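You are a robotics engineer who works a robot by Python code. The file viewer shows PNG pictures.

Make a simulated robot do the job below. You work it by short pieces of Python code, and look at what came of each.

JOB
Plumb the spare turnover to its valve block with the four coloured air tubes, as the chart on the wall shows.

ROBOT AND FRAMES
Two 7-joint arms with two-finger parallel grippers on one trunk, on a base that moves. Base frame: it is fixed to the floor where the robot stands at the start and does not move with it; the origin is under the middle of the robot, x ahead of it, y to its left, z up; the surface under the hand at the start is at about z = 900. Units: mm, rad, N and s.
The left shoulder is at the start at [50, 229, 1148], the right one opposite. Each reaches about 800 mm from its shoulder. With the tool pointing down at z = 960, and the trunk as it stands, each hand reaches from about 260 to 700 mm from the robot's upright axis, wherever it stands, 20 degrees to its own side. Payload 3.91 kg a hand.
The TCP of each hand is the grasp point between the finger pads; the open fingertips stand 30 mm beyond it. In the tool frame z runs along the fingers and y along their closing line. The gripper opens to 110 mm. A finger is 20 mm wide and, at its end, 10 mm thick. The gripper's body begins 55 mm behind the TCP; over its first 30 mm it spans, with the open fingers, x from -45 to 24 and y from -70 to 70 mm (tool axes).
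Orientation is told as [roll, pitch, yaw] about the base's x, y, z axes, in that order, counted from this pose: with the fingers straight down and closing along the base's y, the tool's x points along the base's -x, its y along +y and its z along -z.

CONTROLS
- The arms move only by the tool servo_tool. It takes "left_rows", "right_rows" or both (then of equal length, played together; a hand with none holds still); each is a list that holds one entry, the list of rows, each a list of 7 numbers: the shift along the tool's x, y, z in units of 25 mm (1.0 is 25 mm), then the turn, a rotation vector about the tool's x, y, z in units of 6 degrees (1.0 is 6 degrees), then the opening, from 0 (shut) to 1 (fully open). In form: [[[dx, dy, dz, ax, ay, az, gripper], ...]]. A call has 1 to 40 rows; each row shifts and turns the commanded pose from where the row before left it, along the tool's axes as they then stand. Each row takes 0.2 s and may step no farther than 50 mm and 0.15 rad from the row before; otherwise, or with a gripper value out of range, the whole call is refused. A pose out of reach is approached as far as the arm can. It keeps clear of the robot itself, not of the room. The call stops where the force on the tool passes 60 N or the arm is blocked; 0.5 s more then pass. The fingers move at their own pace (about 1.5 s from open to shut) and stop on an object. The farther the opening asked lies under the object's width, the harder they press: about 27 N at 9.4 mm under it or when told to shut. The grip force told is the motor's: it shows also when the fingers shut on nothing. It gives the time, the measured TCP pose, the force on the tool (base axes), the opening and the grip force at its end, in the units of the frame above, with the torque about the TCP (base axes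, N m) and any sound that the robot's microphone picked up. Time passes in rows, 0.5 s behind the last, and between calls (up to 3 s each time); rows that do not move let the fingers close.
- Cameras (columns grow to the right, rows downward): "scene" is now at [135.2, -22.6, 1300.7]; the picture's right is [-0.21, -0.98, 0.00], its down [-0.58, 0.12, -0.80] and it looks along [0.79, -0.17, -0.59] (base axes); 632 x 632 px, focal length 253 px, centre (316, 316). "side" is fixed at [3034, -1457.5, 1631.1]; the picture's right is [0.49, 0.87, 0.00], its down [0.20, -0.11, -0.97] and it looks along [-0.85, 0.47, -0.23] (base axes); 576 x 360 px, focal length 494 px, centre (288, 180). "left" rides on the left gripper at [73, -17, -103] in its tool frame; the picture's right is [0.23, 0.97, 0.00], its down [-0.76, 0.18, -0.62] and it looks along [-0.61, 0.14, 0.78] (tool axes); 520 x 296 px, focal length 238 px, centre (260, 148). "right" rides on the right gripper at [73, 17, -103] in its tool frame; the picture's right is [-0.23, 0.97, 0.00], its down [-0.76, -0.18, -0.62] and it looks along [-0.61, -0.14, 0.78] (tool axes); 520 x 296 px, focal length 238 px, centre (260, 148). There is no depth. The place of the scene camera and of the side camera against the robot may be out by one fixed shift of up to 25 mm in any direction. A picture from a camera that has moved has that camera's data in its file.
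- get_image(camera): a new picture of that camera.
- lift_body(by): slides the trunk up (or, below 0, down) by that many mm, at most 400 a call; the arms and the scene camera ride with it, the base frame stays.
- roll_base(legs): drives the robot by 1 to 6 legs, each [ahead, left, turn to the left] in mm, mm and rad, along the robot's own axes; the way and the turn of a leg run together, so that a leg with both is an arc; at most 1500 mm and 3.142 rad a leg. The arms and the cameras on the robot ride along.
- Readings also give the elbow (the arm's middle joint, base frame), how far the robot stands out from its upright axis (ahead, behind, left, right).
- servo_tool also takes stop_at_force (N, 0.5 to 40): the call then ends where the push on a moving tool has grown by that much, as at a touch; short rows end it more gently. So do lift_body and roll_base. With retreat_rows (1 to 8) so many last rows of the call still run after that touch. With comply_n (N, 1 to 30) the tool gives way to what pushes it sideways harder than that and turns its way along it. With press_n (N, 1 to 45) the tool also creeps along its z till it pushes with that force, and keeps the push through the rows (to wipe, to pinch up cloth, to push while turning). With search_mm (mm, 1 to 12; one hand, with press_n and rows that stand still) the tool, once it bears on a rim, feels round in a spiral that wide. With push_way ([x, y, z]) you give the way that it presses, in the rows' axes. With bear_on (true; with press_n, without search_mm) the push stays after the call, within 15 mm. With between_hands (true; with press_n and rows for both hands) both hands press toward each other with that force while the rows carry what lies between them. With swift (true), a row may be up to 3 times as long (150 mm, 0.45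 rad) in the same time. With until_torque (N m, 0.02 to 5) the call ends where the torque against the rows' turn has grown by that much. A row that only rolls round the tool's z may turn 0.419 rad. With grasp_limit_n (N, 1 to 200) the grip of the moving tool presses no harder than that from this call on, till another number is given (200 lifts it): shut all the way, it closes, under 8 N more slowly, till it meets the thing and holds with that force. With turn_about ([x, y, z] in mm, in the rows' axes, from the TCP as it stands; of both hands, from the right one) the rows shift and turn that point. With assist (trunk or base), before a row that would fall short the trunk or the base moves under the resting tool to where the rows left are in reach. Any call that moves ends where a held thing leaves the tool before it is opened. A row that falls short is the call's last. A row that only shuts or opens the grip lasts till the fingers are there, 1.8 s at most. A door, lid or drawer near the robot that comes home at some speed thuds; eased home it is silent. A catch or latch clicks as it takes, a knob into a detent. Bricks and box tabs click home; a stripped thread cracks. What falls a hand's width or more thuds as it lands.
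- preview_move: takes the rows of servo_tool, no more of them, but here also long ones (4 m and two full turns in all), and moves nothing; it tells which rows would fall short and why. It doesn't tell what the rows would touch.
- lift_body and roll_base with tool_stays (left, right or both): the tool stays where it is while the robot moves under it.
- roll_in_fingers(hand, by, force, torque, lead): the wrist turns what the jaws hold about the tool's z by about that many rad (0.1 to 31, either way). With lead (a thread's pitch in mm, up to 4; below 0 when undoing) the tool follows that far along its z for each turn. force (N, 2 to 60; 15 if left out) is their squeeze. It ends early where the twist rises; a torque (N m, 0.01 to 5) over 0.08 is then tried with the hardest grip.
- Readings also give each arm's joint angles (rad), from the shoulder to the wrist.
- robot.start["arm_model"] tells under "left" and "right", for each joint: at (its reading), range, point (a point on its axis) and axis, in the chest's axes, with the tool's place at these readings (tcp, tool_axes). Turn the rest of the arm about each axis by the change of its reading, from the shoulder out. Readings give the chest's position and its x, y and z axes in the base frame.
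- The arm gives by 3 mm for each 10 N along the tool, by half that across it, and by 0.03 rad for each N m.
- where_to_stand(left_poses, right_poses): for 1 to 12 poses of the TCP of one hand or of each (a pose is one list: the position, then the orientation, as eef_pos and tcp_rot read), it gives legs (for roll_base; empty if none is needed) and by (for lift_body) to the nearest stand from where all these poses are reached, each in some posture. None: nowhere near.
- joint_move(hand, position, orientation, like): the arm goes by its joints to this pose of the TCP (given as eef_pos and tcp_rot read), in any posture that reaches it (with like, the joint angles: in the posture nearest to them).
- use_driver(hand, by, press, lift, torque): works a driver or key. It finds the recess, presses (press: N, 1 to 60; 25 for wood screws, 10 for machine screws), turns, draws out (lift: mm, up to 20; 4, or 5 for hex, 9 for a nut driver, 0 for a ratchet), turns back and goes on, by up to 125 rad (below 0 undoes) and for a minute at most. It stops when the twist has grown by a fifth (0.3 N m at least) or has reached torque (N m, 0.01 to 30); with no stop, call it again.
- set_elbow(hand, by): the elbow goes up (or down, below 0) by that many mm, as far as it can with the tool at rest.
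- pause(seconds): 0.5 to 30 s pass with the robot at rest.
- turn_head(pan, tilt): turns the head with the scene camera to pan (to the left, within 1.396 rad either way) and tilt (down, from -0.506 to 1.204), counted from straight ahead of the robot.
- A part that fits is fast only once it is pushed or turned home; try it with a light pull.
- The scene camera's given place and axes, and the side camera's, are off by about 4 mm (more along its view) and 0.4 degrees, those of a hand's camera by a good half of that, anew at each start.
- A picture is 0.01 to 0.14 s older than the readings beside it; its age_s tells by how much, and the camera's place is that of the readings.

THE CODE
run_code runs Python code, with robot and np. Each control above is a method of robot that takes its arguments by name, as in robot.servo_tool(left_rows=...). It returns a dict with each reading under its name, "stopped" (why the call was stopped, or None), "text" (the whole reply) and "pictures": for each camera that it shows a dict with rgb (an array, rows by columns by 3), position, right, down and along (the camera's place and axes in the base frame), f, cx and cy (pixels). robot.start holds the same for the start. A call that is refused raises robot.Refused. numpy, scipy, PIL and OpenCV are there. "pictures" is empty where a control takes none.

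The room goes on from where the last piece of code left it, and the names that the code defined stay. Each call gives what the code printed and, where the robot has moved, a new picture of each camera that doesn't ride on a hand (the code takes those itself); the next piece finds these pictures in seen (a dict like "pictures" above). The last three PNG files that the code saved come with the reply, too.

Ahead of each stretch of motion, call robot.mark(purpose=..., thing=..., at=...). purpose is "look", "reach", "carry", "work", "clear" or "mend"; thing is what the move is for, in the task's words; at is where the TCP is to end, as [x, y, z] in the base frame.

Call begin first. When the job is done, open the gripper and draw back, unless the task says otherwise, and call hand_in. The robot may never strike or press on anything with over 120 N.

Request:
begin()

```text
The code runs in /workdir/runs/start0.
clock: 0.0
left_eef_pos: [376.2, 145.3, 761.7]
left_tcp_rot: [0.001, 0.001, -0.001]
left_wrist_force: [-0.3, -1.0, -0.4]
left_torque: [0.0, -0.01, -0.03]
left_grip_width: 110.0
left_finger_force: 0.0
left_joint angles: [0.113, -0.037, -0.243, 1.892, -0.009, -2.011, 0.243]
left_elbow: [105.2, 214.0, 843.5]
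right_eef_pos: [463.9, -249.0, 1118.7]
right_tcp_rot: [0.0, 0.001, -0.001]
right_wrist_force: [-1.0, 0.6, -0.4]
right_torque: [0.0, 0.05, 0.0]
right_grip_width: 110.0
right_finger_force: 0.0
right_joint angles: [1.724, 0.829, -1.269, 1.644, -1.424, 1.976, -2.279]
right_elbow: [269.2, -445.5, 1187.6]
trunk travel left (down, up): [-368.0, 135.0]
robot x, y, heading: [1.5, -5.2, 0.005]
stands out: [512.0, 295.0, 295.0, 514.0]
chest position: [-0.5, 0.8, 1148.0]
chest axes: [[1.0, 0.0, 0.0], [0.0, 1.0, 0.0], [0.0, 0.0, 1.0]]
head pan, tilt: [-0.209, 0.635]
at 0 s; pictures: scene, side
```

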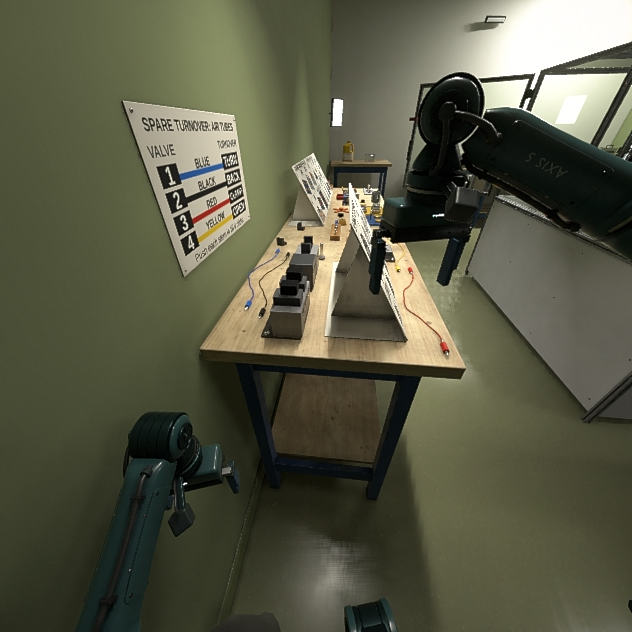

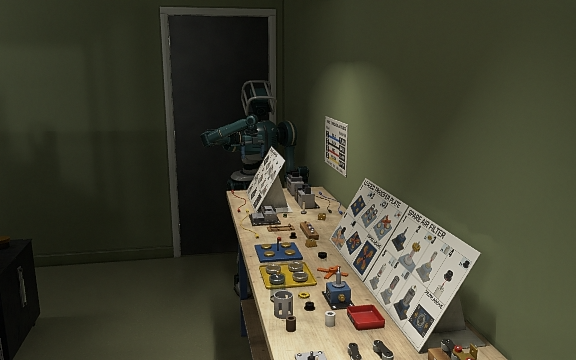

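```python
from PIL import Image
import json
print(robot.start.keys())
P=robot.start['pictures']
for k,p in P.items():
    print(k,{a:(b if a!='rgb' else b.shape) for a,b in p.items()})
print(robot.start['arm_model'])
def crop(p,box,name,s=4):
    im=Image.fromarray(p['rgb']).crop(box)
    im=im.resize((im.width*s,im.height*s),Image.BICUBIC); im.save(name)
crop(P['scene'],(110,90,270,290),'a.png',5)
crop(P['scene'],(190,140,480,390),'b.png',4)
crop(P['side'],(190,110,400,290),'c.png',5)
```

```text
dict_keys(['stopped', 'text', 'clock', 'left_eef_pos', 'left_tcp_rot', 'left_wrist_force', 'left_torque', 'left_grip_width', 'left_finger_force', 'left_joint angles', 'left_elbow', 'right_eef_pos', 'right_tcp_rot', 'right_wrist_force', 'right_torque', 'right_grip_width', 'right_finger_force', 'right_joint angles', 'right_elbow', 'trunk travel left (down, up)', 'robot x, y, heading', 'stands out', 'chest position', 'chest axes', 'head pan, tilt', 'pictures', 'arm_model'])
scene {'position': array([ 135.2,  -22.6, 1300.7]), 'right': array([-0.2084, -0.978 ,  0.    ]), 'down': array([-0.581 ,  0.1238, -0.8044]), 'along': array([ 0.7868, -0.1676, -0.5941]), 'f': 252.6, 'cx': 316.0, 'cy': 316.0, 'age_s': 0.082, 'rgb': (632, 632, 3)}
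right {'position': array([ 391.1, -230.9, 1223.7]), 'right': array([0.2289, 0.9735, 0.0014]), 'down': array([ 0.7612, -0.1799,  0.623 ]), 'along': array([ 0.6068, -0.1416, -0.7822]), 'f': 237.5, 'cx': 260.0, 'cy': 148.0, 'age_s': 0.103, 'rgb': (296, 520, 3)}
left {'position': array([303.1, 129.2, 864.9]), 'right': array([-2.278e-01,  9.738e-01, -3.000e-04]), 'down': array([0.7617, 0.1783, 0.623 ]), 'along': array([ 0.6066,  0.1416, -0.7822]), 'f': 237.5, 'cx': 260.0, 'cy': 148.0, 'age_s': 0.087, 'rgb': (296, 520, 3)}
side {'position': array([ 3034. , -1457.5,  1631.1]), 'right': array([0.4869, 0.8735, 0.    ]), 'down': array([ 0.2013, -0.1122, -0.9731]), 'along': array([-0.8499,  0.4738, -0.2305]), 'f': 494.5, 'cx': 288.0, 'cy': 180.0, 'age_s': 0.087, 'rgb': (360, 576, 3)}
{'left': {'at': [0.11257, -0.03578, -0.24312, 1.89194, -0.0082, -2.0101, 0.24208], 'range': [[-1.15192, 2.96706], [-0.40143, 2.56563], [-2.56563, 2.56563], [0.03491, 2.51327], [-2.86234, 2.86234], [-2.00713, 2.00713], [-3.00197, 3.00197]], 'point': [[50.0, 164.6, 0.0], [50.0, 229.0, 0.0], [60.4, 225.7, -92.4], [104.1, 213.1, -305.5], [196.7, 190.0, -282.8], [375.9, 145.8, -196.0], [375.9, 145.8, -251.0]], 'axis': [[0.0, -1.0, 0.0], [0.9937, 0.0, 0.1124], [-0.1123, 0.0359, 0.993], [-0.2431, -0.97, 0.0075], [-0.8787, 0.217, -0.4252], [-0.2398, -0.9708, 0.0001], [0.0001, 0.0001, 1.0]], 'slides': [False, False, False, False, False, False, False], 'tcp': [375.9, 145.8, -386.0], 'tool_axes': [[-1.0, 0.0, 0.0001], [0.0, 1.0, -0.0001], [-0.0001, -0.0001, -1.0]]}, 'right': {'at': [1.72508, 0.82973, -1.26833, 1.64393, -1.42419, 1.97501, -2.27923], 'range': [[-1.15192, 2.96706], [-0.40143, 2.56563], [-2.56563, 2.56563], [0.03491, 2.51327], [-2.86234, 2.86234], [-2.00713, 2.00713], [-3.00197, 3.00197]], 'point': [[50.0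, -164.6, 0.0], [50.0, -229.0, 0.0], [112.0, -297.6, 9.6], [269.8, -444.8, 40.2], [341.6, -391.7, 80.7], [463.9, -249.6, 161.0], [463.9, -249.5, 106.0]], 'axis': [[0.0, -1.0, 0.0], [0.1536, 0.0, -0.9881], [0.6671, -0.7378, 0.1037], [-0.3638, -0.2011, 0.9095], [0.5996, 0.6966, 0.3939], [-0.7583, 0.6519, 0.0014], [-0.0006, 0.0015, -1.0]], 'slides': [False, False, False, False, False, False, False], 'tcp': [463.8, -249.3, -29.0], 'tool_axes': [[-1.0, 0.0017, 0.0007], [0.0017, 1.0, 0.0015], [-0.0006, 0.0015, -1.0]]}}
at 0 s; pictures: a.png, b.png, c.png
```

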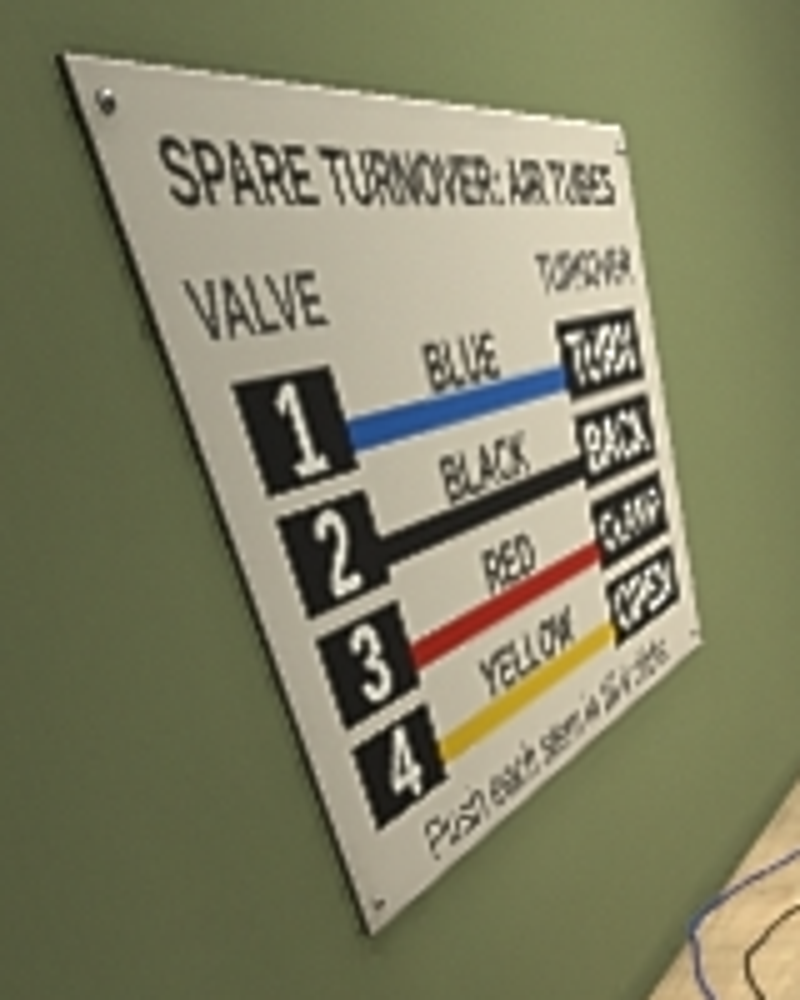

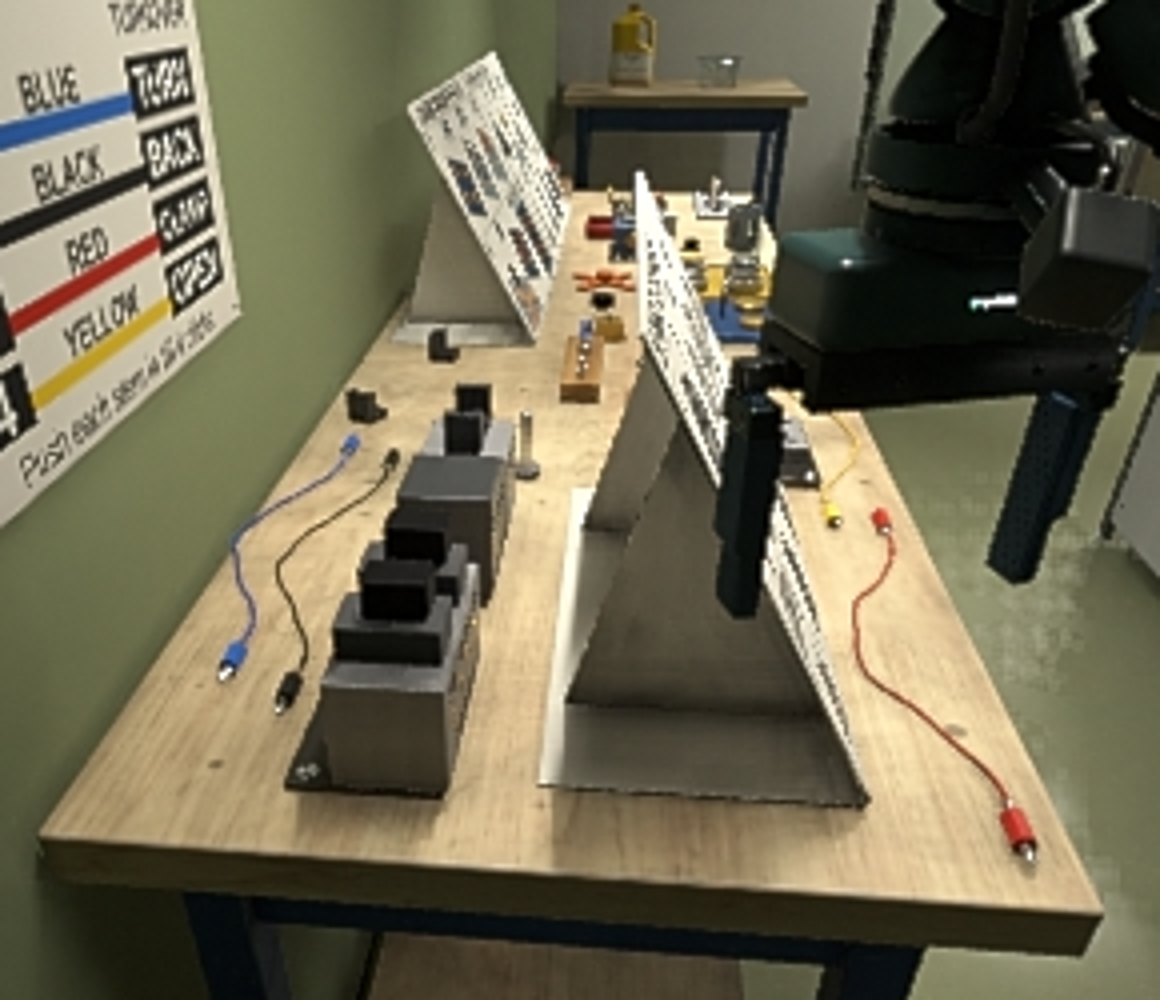

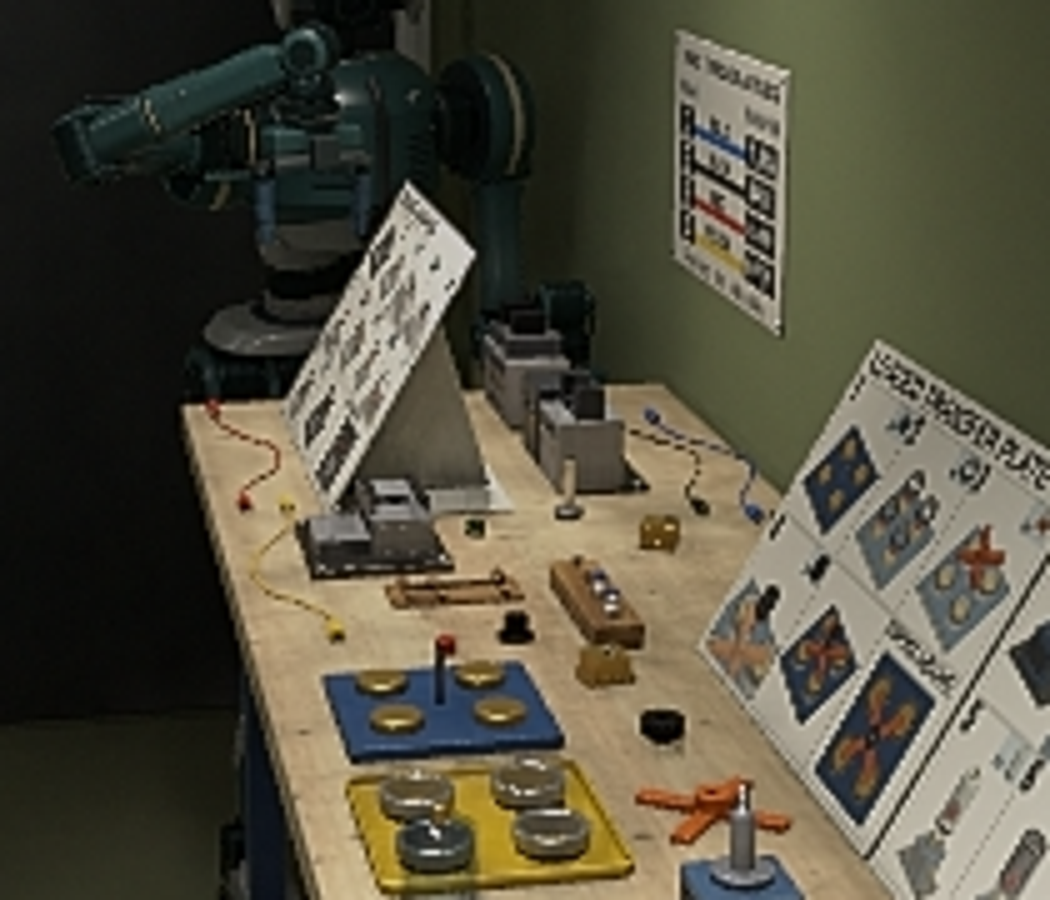

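```python
def ray(p,u,v):
    d=np.array(p['along'])+np.array(p['right'])*(u-p['cx'])/p['f']+np.array(p['down'])*(v-p['cy'])/p['f']
    return np.array(p['position'],float),d/np.linalg.norm(d)
def hit(p,u,v,z=900,ax=2):
    o,d=ray(p,u,v); return o+d*(z-o[ax])/d[ax]
def proj(p,X):
    X=np.array(X,float)-p['position']; z=X@p['along']
    return np.stack([p['cx']+p['f']*(X@p['right'])/z,p['cy']+p['f']*(X@p['down'])/z],-1)
def tri(obs):
    A=np.zeros((3,3));b=np.zeros(3)
    for p,u,v in obs:
        o,d=ray(p,u,v);M=np.eye(3)-np.outer(d,d);A+=M;b+=M@o
    X=np.linalg.solve(A,b)
    return X,[np.round(proj(p,X)-[u,v],1) for p,u,v in obs]
np.set_printoptions(precision=1,suppress=True,linewidth=160)
S0=P['scene'];D0=P['side']
def sb(x,y): return (190+x/4,140+y/4)
def sc(x,y): return (190+x/5,110+y/5)
for n,(x,y) in dict(cornerL=(40,835),cornerR=(1100,912),blue1=(232,662),blue2=(350,447),black1=(288,690),black2=(392,460),red1=(1018,830),red2=(881,520),yel1=(832,515),baseL=(286,788),baseR=(443,797),standL=(541,785),standR=(867,803),standFar=(572,490),b2=(485,600),pin=(527,472)).items():
    print(n,hit(S0,*sb(x,y)))
for n,(x,y) in dict(cornerR=(183,405),cornerL=(662,386),blue1=(652,416),blue2=(753,513),black2=(700,508),red1=(212,407),red2=(245,502),yel1=(288,505),yel2=(336,633),pin=(568,515),t1=(558,490),t2=(648,489),s1=(510,510),s2=(335,508)).items():
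    print(n,hit(D0,*sc(x,y)))
print(tri([(S0,*sb(881,520)),(D0,*sc(245,502))]))
print(tri([(S0,*sb(350,447)),(D0,*sc(753,513))]))
print(tri([(S0,*sb(1100,912)),(D0,*sc(183,405))]))
print(tri([(S0,*sb(640,172)),(D0,*sc(475,252))]))
print(tri([(S0,*sb(645,345)),(D0,*sc(408,182))]))
crop(P['left'],(0,0,520,296),'a.png',2)
crop(P['right'],(0,0,520,296),'b.png',2)
crop(P['scene'],(250,220,340,350),'c.png',8)
```

```text
cornerL [598.3 148.1 900. ]
cornerR [ 422.3 -401.8  900. ]
blue1 [754.9  42.1 900. ]
blue2 [1129.3  -74.1  900. ]
black1 [712.2   4.7 900. ]
black2 [1087.4 -111.9  900. ]
red1 [ 486.2 -397.5  900. ]
red2 [ 864.6 -519.5  900. ]
yel1 [ 882.9 -481.7  900. ]
baseL [610.2  10.  900. ]
baseR [582.5 -80.9 900. ]
standL [ 580.9 -140.3  900. ]
standR [ 525.2 -324.4  900. ]
standFar [ 982.3 -268.1  900. ]
b2 [ 801.7 -149.5  900. ]
pin [1031.2 -236.2  900. ]
cornerR [ 407.4 -405.4  900. ]
cornerL [604.4 135.  900. ]
blue1 [717.6  47.7 900. ]
blue2 [1086.6  -69.7  900. ]
black2 [1046.5 -106.6  900. ]
red1 [ 432.6 -379.4  900. ]
red2 [ 803.4 -499.7  900. ]
yel1 [ 834.3 -465.8  900. ]
yel2 [1200.9 -588.1  900. ]
pin [1002.1 -235.4  900. ]
t1 [ 921.8 -199.4  900. ]
t2 [ 964.1 -116.   900. ]
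s1 [ 959.  -277.6  900. ]
s2 [ 866.9 -428.7  900. ]
(array([ 844.1, -511.6,  911.3]), [array([ 1.6, -0.2]), array([1. , 0.3])])
(array([1101.5,  -76. ,  907.9]), [array([0.9, 0.7]), array([ 0.7, -0.5])])
(array([ 420.9, -406.3,  901.2]), [array([ 2.5, -0.2]), array([0.7, 0.4])])
(array([ 947.5, -305.7, 1167.9]), [array([1.5, 1. ]), array([ 1. , -0.5])])
(array([ 548.2, -175.2, 1167.3]), [array([1.9, 0.7]), array([ 0.6, -0.1])])
at 0 s; pictures: a.png, b.png, c.png
```

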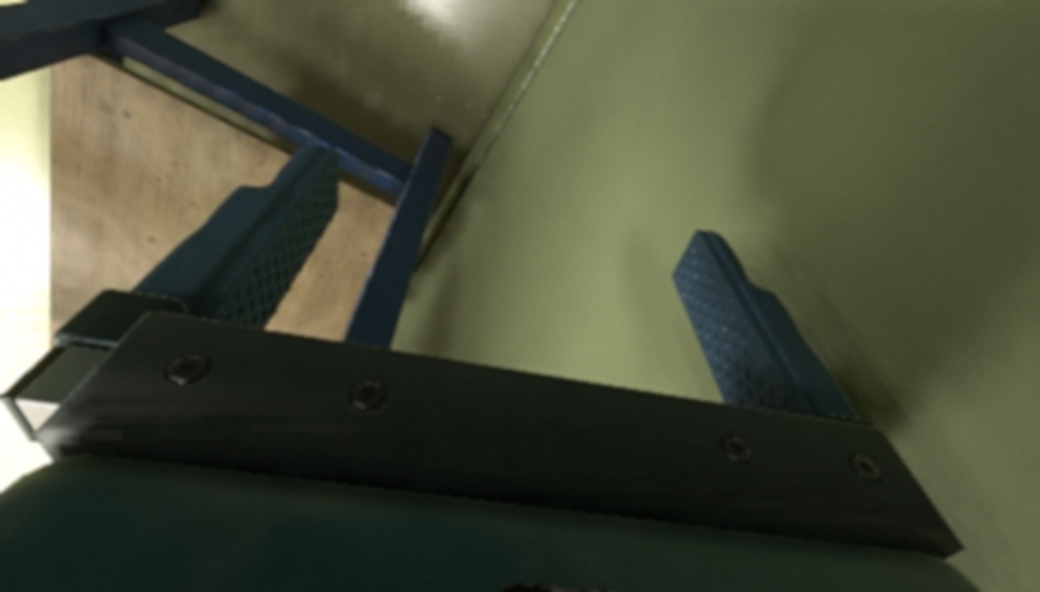

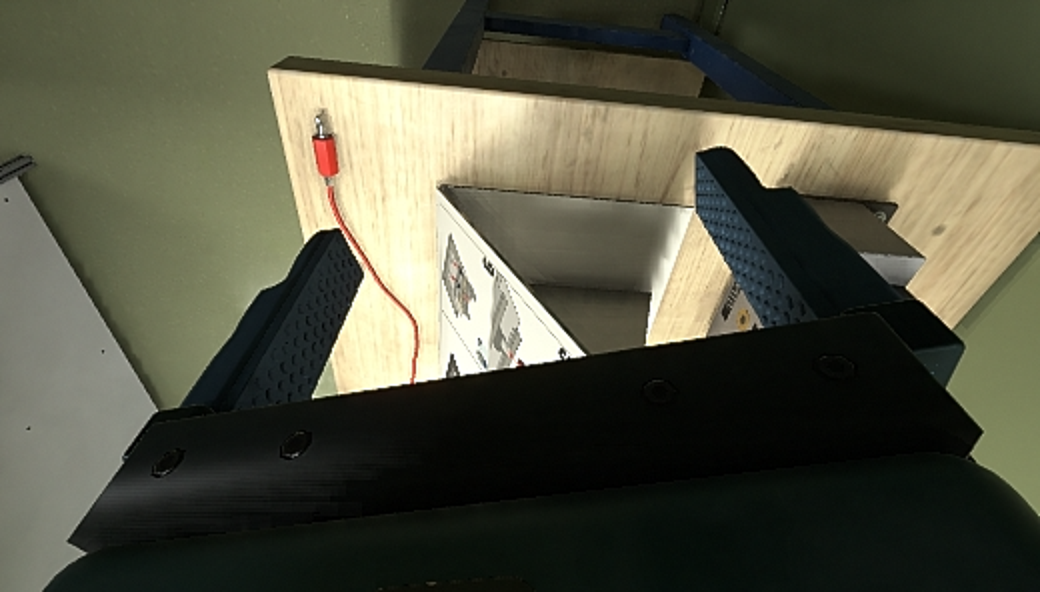

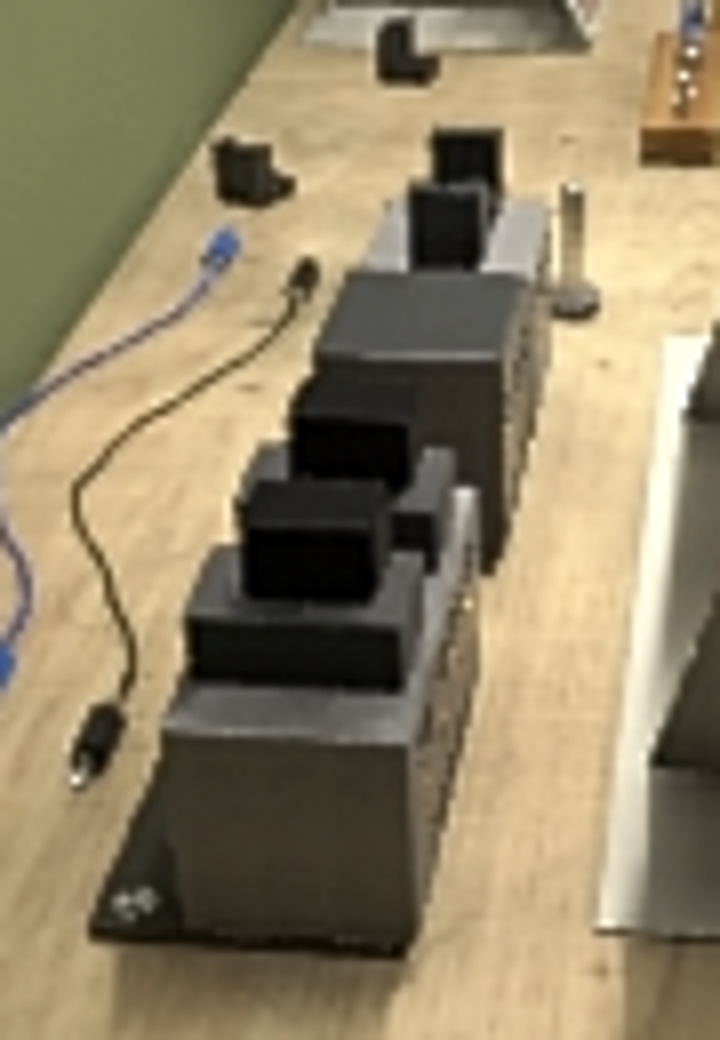

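```python
R0=P['right']
def sa(x,y): return (110+x/5,90+y/5)
for a,b in [((63,53),(680,31)),((626,125),(791,69)),((704,643),(780,335)),((372,935),(675,258))]:
    print('chart',tri([(S0,*sa(*a)),(D0,*sc(*b))]))
print('corner R by right cam',hit(R0,270/2,71/2), hit(R0,1040/2,143/2), hit(R0,339/2,395/2))
print('stand',hit(R0,441/2,187/2),hit(R0,695/2,207/2),hit(R0,648/2,345/2),'plate',hit(R0,897/2,204/2))
print('red',hit(R0,326/2,155/2,907),hit(R0,319/2,117/2,907))
def grid(p,box,name,s=8,step=10,gamma=1.0):
    from PIL import ImageDraw
    a=p['rgb']
    if gamma!=1: a=(255*(a/255.)**gamma).astype(np.uint8)
    im=Image.fromarray(a).crop(box); im=im.resize((im.width*s,im.height*s),Image.BICUBIC)
    d=ImageDraw.Draw(im)
    for x in range((box[0]//step+1)*step,box[2],step):
        X=(x-box[0])*s; d.line([(X,0),(X,8)],fill=(255,0,255)); d.text((X+2,8),str(x),fill=(255,0,255))
    for y in range((box[1]//step+1)*step,box[3],step):
        Y=(y-box[1])*s; d.line([(0,Y),(8,Y)],fill=(255,0,255)); d.text((10,Y-5),str(y),fill=(255,0,255))
    im.save(name)
grid(R0,(300,80,480,190),'a.png',7,gamma=0.7)
grid(D0,(240,140,335,235),'b.png',11,gamma=0.7)
grid(S0,(300,175,420,350),'c.png',6,gamma=0.7)
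```

```text
chart (array([ 624.4,  138.7, 1330.7]), [array([0.5, 1.2]), array([ 0. , -0.2])])
chart (array([1021.5,    9.1, 1333.1]), [array([-0.2, -0.6]), array([-0. ,  0.3])])
chart (array([1020.3,    7.1, 1063. ]), [array([0.4, 0.5]), array([ 0.3, -0.3])])
chart (array([ 627.3,  137.3, 1063.6]), [array([1.1, 1. ]), array([ 0.3, -0.3])])
corner R by right cam [ 428.9 -401.7  900. ] [593.  93. 900.] [ 727.4 -503.6  900. ]
stand [ 528.9 -322.6  900. ] [ 588.7 -140.5  900. ] [ 728.1 -184.8  900. ] plate [621.2   8.1 900. ]
red [ 485.1 -389.9  907. ] [ 460.5 -382.1  907. ]
at 0 s; pictures: a.png, b.png, c.png
```

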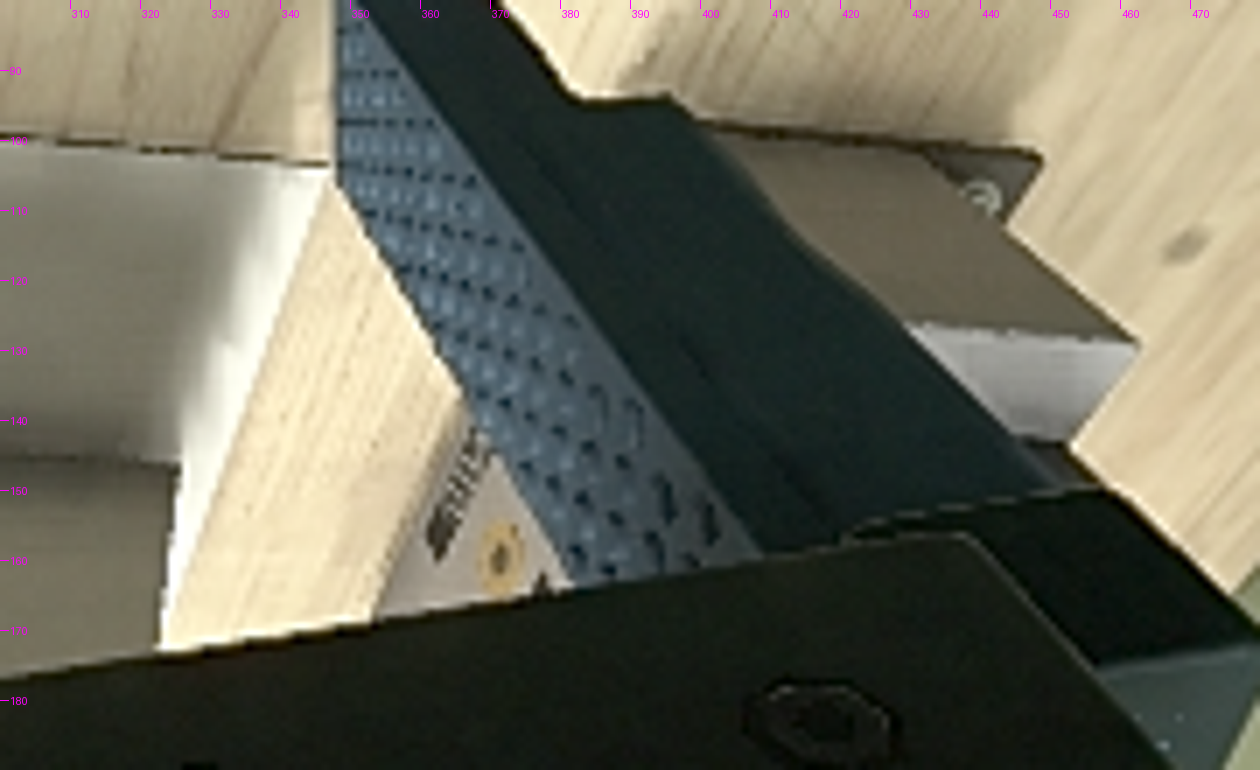

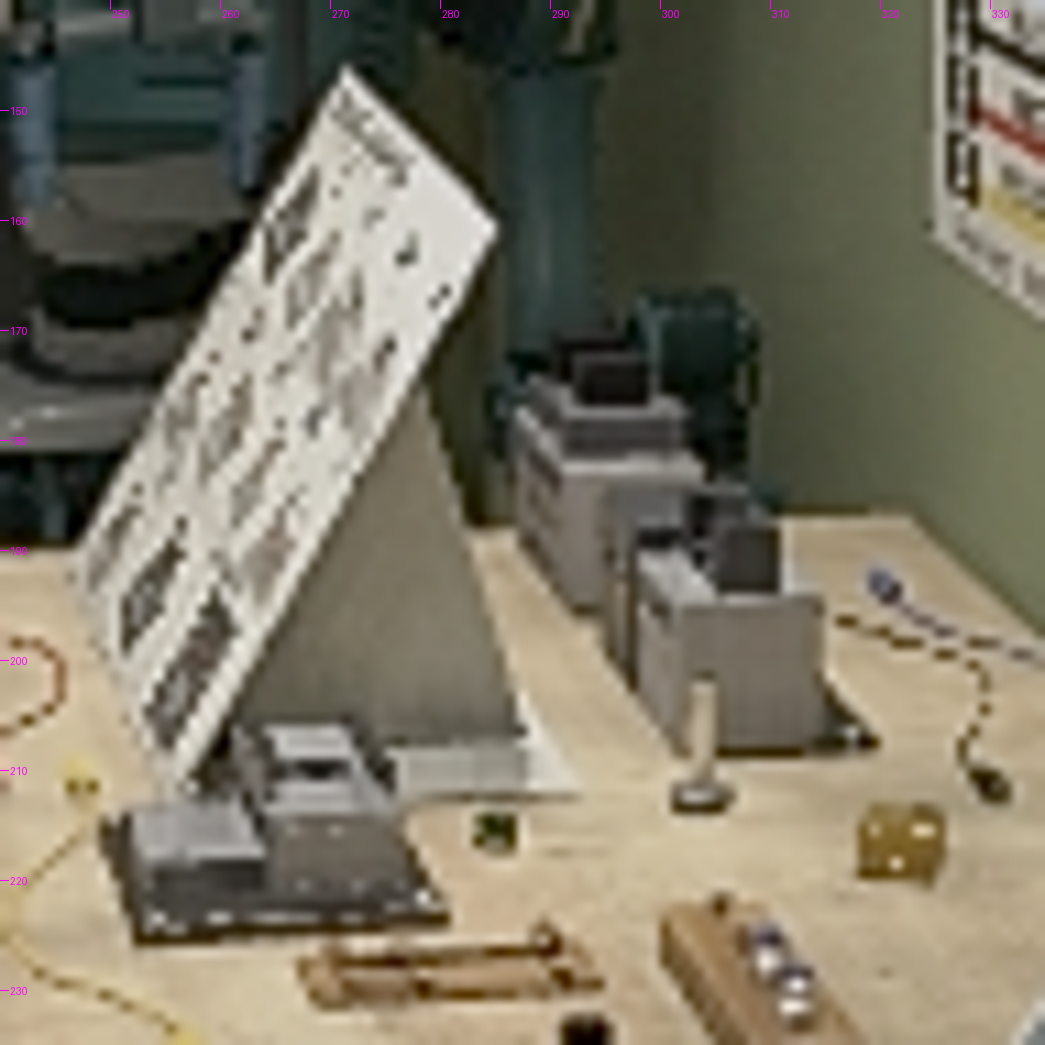

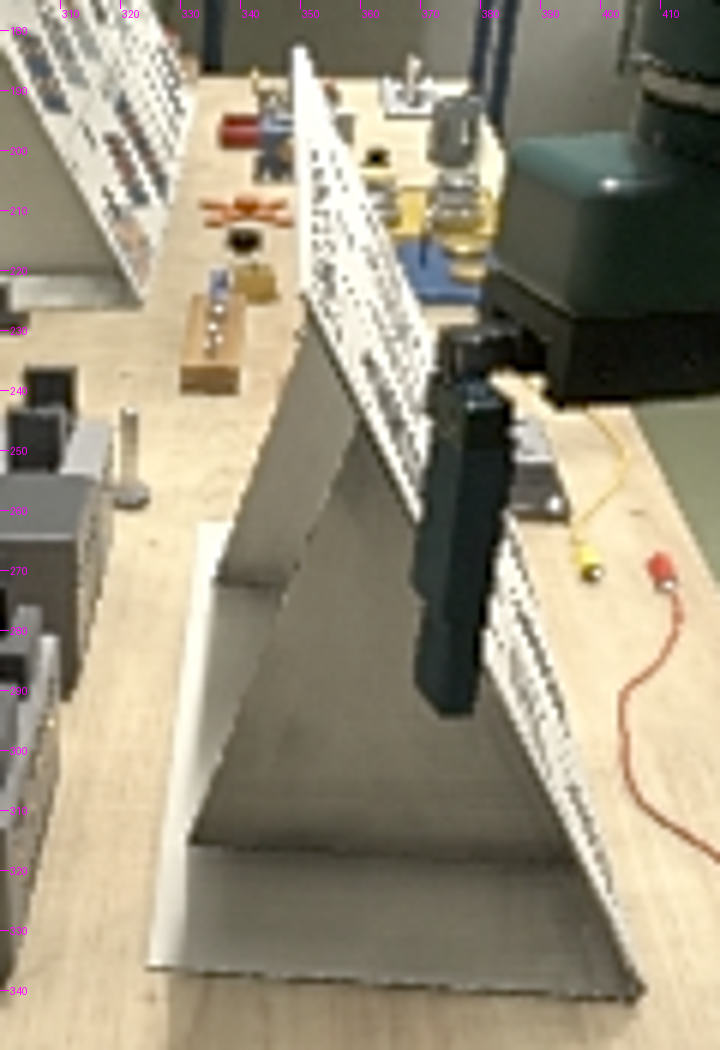

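```python
import cv2
TH=np.radians(-18.3)
eU=np.array([np.cos(TH),np.sin(TH),0]);eV=np.array([-np.sin(TH),np.cos(TH),0]);eZ=np.array([0,0,1.])
T=np.stack([eU,eV,eZ],1)
def W(u,v,z): return T@np.array([u,v,z],float)
def B(X): return np.array(X,float)@T
def hitV(p,x,y,V):
    o,d=ray(p,x,y); return B(o+d*(V-o@eV)/(d@eV))
def hitU(p,x,y,U):
    o,d=ray(p,x,y); return B(o+d*(U-o@eU)/(d@eU))
def hitZ(p,x,y,z=900): return B(hit(p,x,y,z))
def s8(x,y): return (250+x/8,220+y/8)
print('wall',B([624,139,0]),B([1021,8,0]))
print('corner',B([428.9,-401.7,900]),B([598,148,900]))
for n,(x,y) in dict(vb_fl=(412,955),vb_plate=(92,938),tu_near=(497,572),tu_far=(548,360)).items(): print(n,hitZ(S0,*s8(x,y)))
U0=hitZ(S0,*s8(412,955))[0]
for n,(x,y) in dict(top_r=(410,743),top_l=(165,730)).items(): print(n,hitU(S0,*s8(x,y),U0))
print('R top',hitU(R0,462.5,129,U0+5),hitU(R0,432,101.5,U0+5))
for n,(x,y) in dict(g1b=(331.5,315.5),g2b=(336,271.5),nl=(324.5,336),fl=(333,262),nr=(407,341)).items(): print(n,hitZ(S0,x,y,902))
print('R gusset',hitZ(R0,325.5,146,902),hitZ(R0,347,104,902))
print('R face bottom',hitZ(R0,366.5,137),hitZ(R0,353,168))
print('port',hitV(R0,371.5,160,107))
print('sign top',B([947.5,-305.7,1167.9]),B([548.2,-175.2,1167.3]))
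for n,(x,y) in dict(tu_fr=(301.5,208.5),plate=(320,208),vb_far=(292,195.5),tu_near=(294.5,198),sfar=(293,212),g2=(288,207.5)).items(): print(n,hitZ(D0,x,y))
print('gtop',hitU(D0,277.8,175,915),hitU(S0,360,245,670))
def rectV(p,V,u0,u1,z0,z1,s=3):
    uu,zz=np.meshgrid(np.arange(u0,u1,1/s),np.arange(z1,z0,-1/s))
    X=uu[...,None]*eU+V*eV+zz[...,None]*eZ
    q=proj(p,X.reshape(-1,3)).reshape(*uu.shape,2).astype(np.float32)-0.5
    return cv2.remap(p['rgb'],q[...,0],q[...,1],cv2.INTER_CUBIC)
Image.fromarray(rectV(R0,107,560,800,880,1040,4)).save('a.png')
Image.fromarray(rectV(S0,105,560,1060,880,1060,2)).save('b.png')
Image.fromarray(rectV(S0,325,520,1000,1040,1350,2)).save('c.png')
```

```text
wall [548.8 327.9   0. ] [966.9 328.2   0. ]
corner [ 533.3 -246.7  900. ] [521.3 328.3 900. ]
vb_fl [578.2 104.3 900. ]
vb_plate [575.3 200.8 900. ]
tu_near [799.5 106.  900. ]
tu_far [989.3 105.6 900. ]
top_r [578.2 102.2 977.6]
top_l [578.2 170.8 976.7]
R top [583.2 163.4 983.9] [583.2 167.2 912.1]
g1b [678.8  39.2 902. ]
g2b [939.5  39.2 902. ]
nl [594.   50.9 902. ]
fl [1016.9   54.   902. ]
nr [ 597.4 -142.7  902. ]
R gusset [684.8  38.6 902. ] [603.  50. 902.]
R face bottom [661.5 103.1 900. ] [733.1 104.2 900. ]
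port [682.5 107.  934.3]
sign top [ 995.6    7.3 1167.9] [ 575.5    5.8 1167.3]
tu_fr [946.5  97.7 900. ]
plate [955.7 193.7 900. ]
vb_far [685.3  99.9 900. ]
tu_near [740.2 103.1 900. ]
sfar [998.6  42.5 900. ]
g2 [915.6  32.7 900. ]
gtop [ 915.   -20.1 1075.2] [ 670.   -15.4 1100.9]
at 0 s; pictures: a.png, b.png, c.png
```

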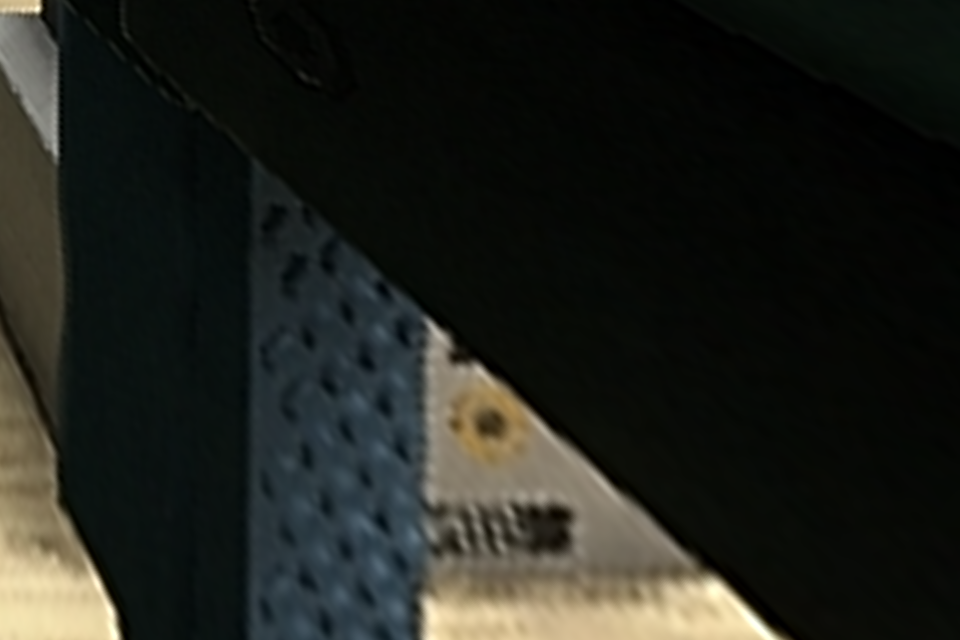

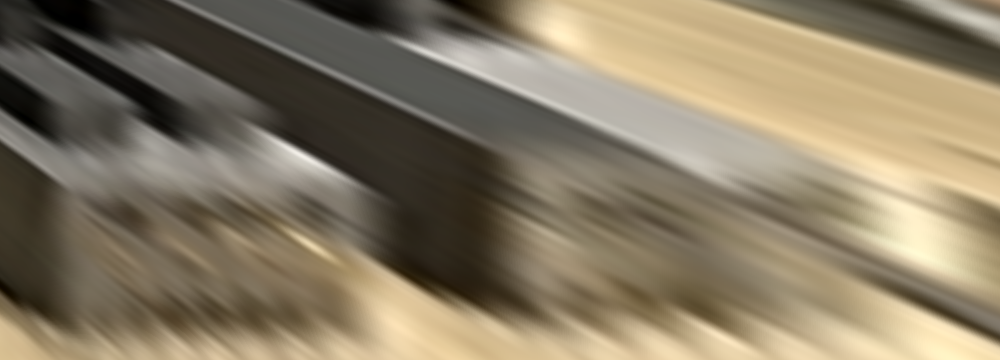

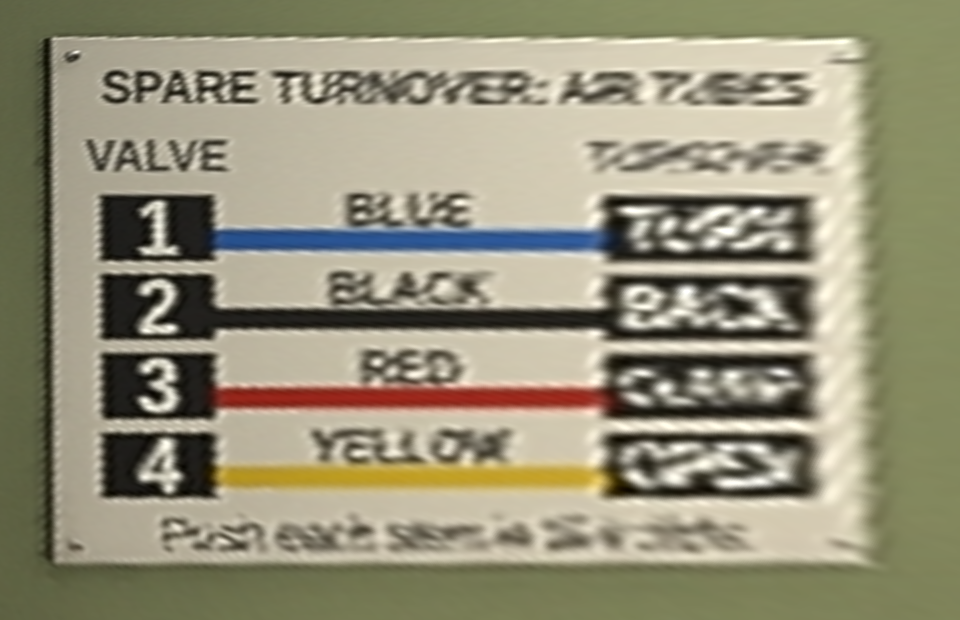

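```python
from scipy.spatial.transform import Rotation as Rot
R00=np.diag([-1.,1,-1])
def Rm(rpy): return Rot.from_euler('xyz',rpy).as_matrix()@R00
def rpy(R): return Rot.from_matrix(R@R00.T).as_euler('xyz')
st=robot.start
def toolcam(p,pos,R):
    q=dict(p); q['position']=(p['position']-np.array(pos))@R
    for k in('right','down','along'): q[k]=p[k]@R
    return q
Rt=toolcam(R0,st['right_eef_pos'],Rm(st['right_tcp_rot'])); Lt=toolcam(P['left'],st['left_eef_pos'],Rm(st['left_tcp_rot']))
print(Rt['position'],Lt['position'])
print('rail',hit(Rt,877/2,313/2,-55),hit(Rt,160/2,410/2,-55),hit(Lt,150/2,313/2,-55),hit(Lt,878/2,428/2,-55))
print('rail top',hit(Rt,983/2,432/2,24,0),hit(Rt,68/2,541/2,24,0))
print('tips',hit(Rt,696/2,152/2,30),hit(Rt,722/2,146/2,30),hit(Rt,341/2,229/2,30),hit(Rt,364/2,271/2,30))
print('finger step',hit(Rt,765/2,188/2,10,0),hit(Rt,792/2,187/2,10,0),hit(Rt,872/2,303/2,10,0),hit(Rt,925/2,300/2,12,0))
print('legs',hitZ(S0,275,489,0),hitZ(S0,372,500,0))
print('leg top',hitU(S0,240,365,590),hitU(S0,420,378,590),hitU(S0,330,470,590))
# heights
for n,(x,y),U in [('valve1 top r',(405,622),592),('valve1 top l',(190,615),592),('valve1 bot r',(402,690),592),('sol top r',(380,518),600),('sol top l',(242,512),600),('sol bot r',(380,600),600),('tu top r',(503,358),795),('tu top l',(316,352),795),('jaw top r',(482,186),900),('jaw top l',(410,186),900)]:
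    print(n,hitU(S0,*s8(x,y),U))
for n,(x,y),U in [('sol2 top',(292,172),700),('sol2 top',(299,172),700),('valve2 top',(291,177.5),720),('valve2 top',(302,177.5),720),('vb top',(291,182.5),740),('vb top',(304,182.5),740),('tu',(296,184.5),870),('tu',(308,184.5),870),('jaw',(305,187),945),('jaw',(311,187),945),('tu2',(302,194),965),('tu2',(314.5,194),965)]:
    print(n,hitU(D0,x,y,U))
grid(S0,(360,60,520,300),'a.png',5,gamma=0.55)
grid(S0,(70,395,260,632),'b.png',5,gamma=0.55)
grid(D0,(195,70,320,300),'c.png',5,gamma=0.5)
```

```text
[  72.9   18.  -104.9] [  73.2  -16.1 -103.1]
rail [ 19.8  56.5 -55. ] [ 24.2 -54.7 -55. ] [ 21.6 -54.8 -55. ] [ 22.1  57.  -55. ]
rail top [ 24.   53.4 -76.8] [ 24.  -54.4 -76.1]
tips [ 8.7 56.2 30. ] [ 8.8 63.5 30. ] [  8.6 -56.8  30. ] [ -8.7 -56.7  30. ]
finger step [10.  63.8  0.2] [10.  69.1 -1.8] [ 10.   64.2 -43.3] [ 12.   69.9 -46.5]
legs [564.3 253.7   0. ] [ 569.4 -177.1   -0. ]
leg top [590.  281.9 777.9] [ 590.  -198.1  786.5] [590.   14.1 194.7]
valve1 top r [ 592.   104.6 1007.9]
valve1 top l [ 592.   164.2 1006. ]
valve1 bot r [592.  106.3 985.5]
sol top r [ 600.   111.7 1035. ]
sol top l [ 600.   149.1 1034.5]
sol bot r [ 600.   112.8 1009.4]
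tu top r [795.  102.5 991.2]
tu top l [795. 170. 990.]
jaw top r [ 900.   123.2 1014.2]
jaw top l [ 900.   151.7 1013.1]
sol2 top [ 700.    96.7 1039.6]
sol2 top [ 700.   136.5 1037.9]
valve2 top [ 720.    87.1 1013.1]
valve2 top [ 720.   149.5 1010.4]
vb top [740.   83.2 989.5]
vb top [740.  156.6 986.2]
tu [ 870.    84.2 1009.6]
tu [ 870.   148.9 1006.6]
jaw [ 945.   115.6 1013.1]
jaw [ 945.   147.2 1011.6]
tu2 [965.   95.7 982.3]
tu2 [965.  161.1 979.1]
at 0 s; pictures: a.png, b.png, c.png
```

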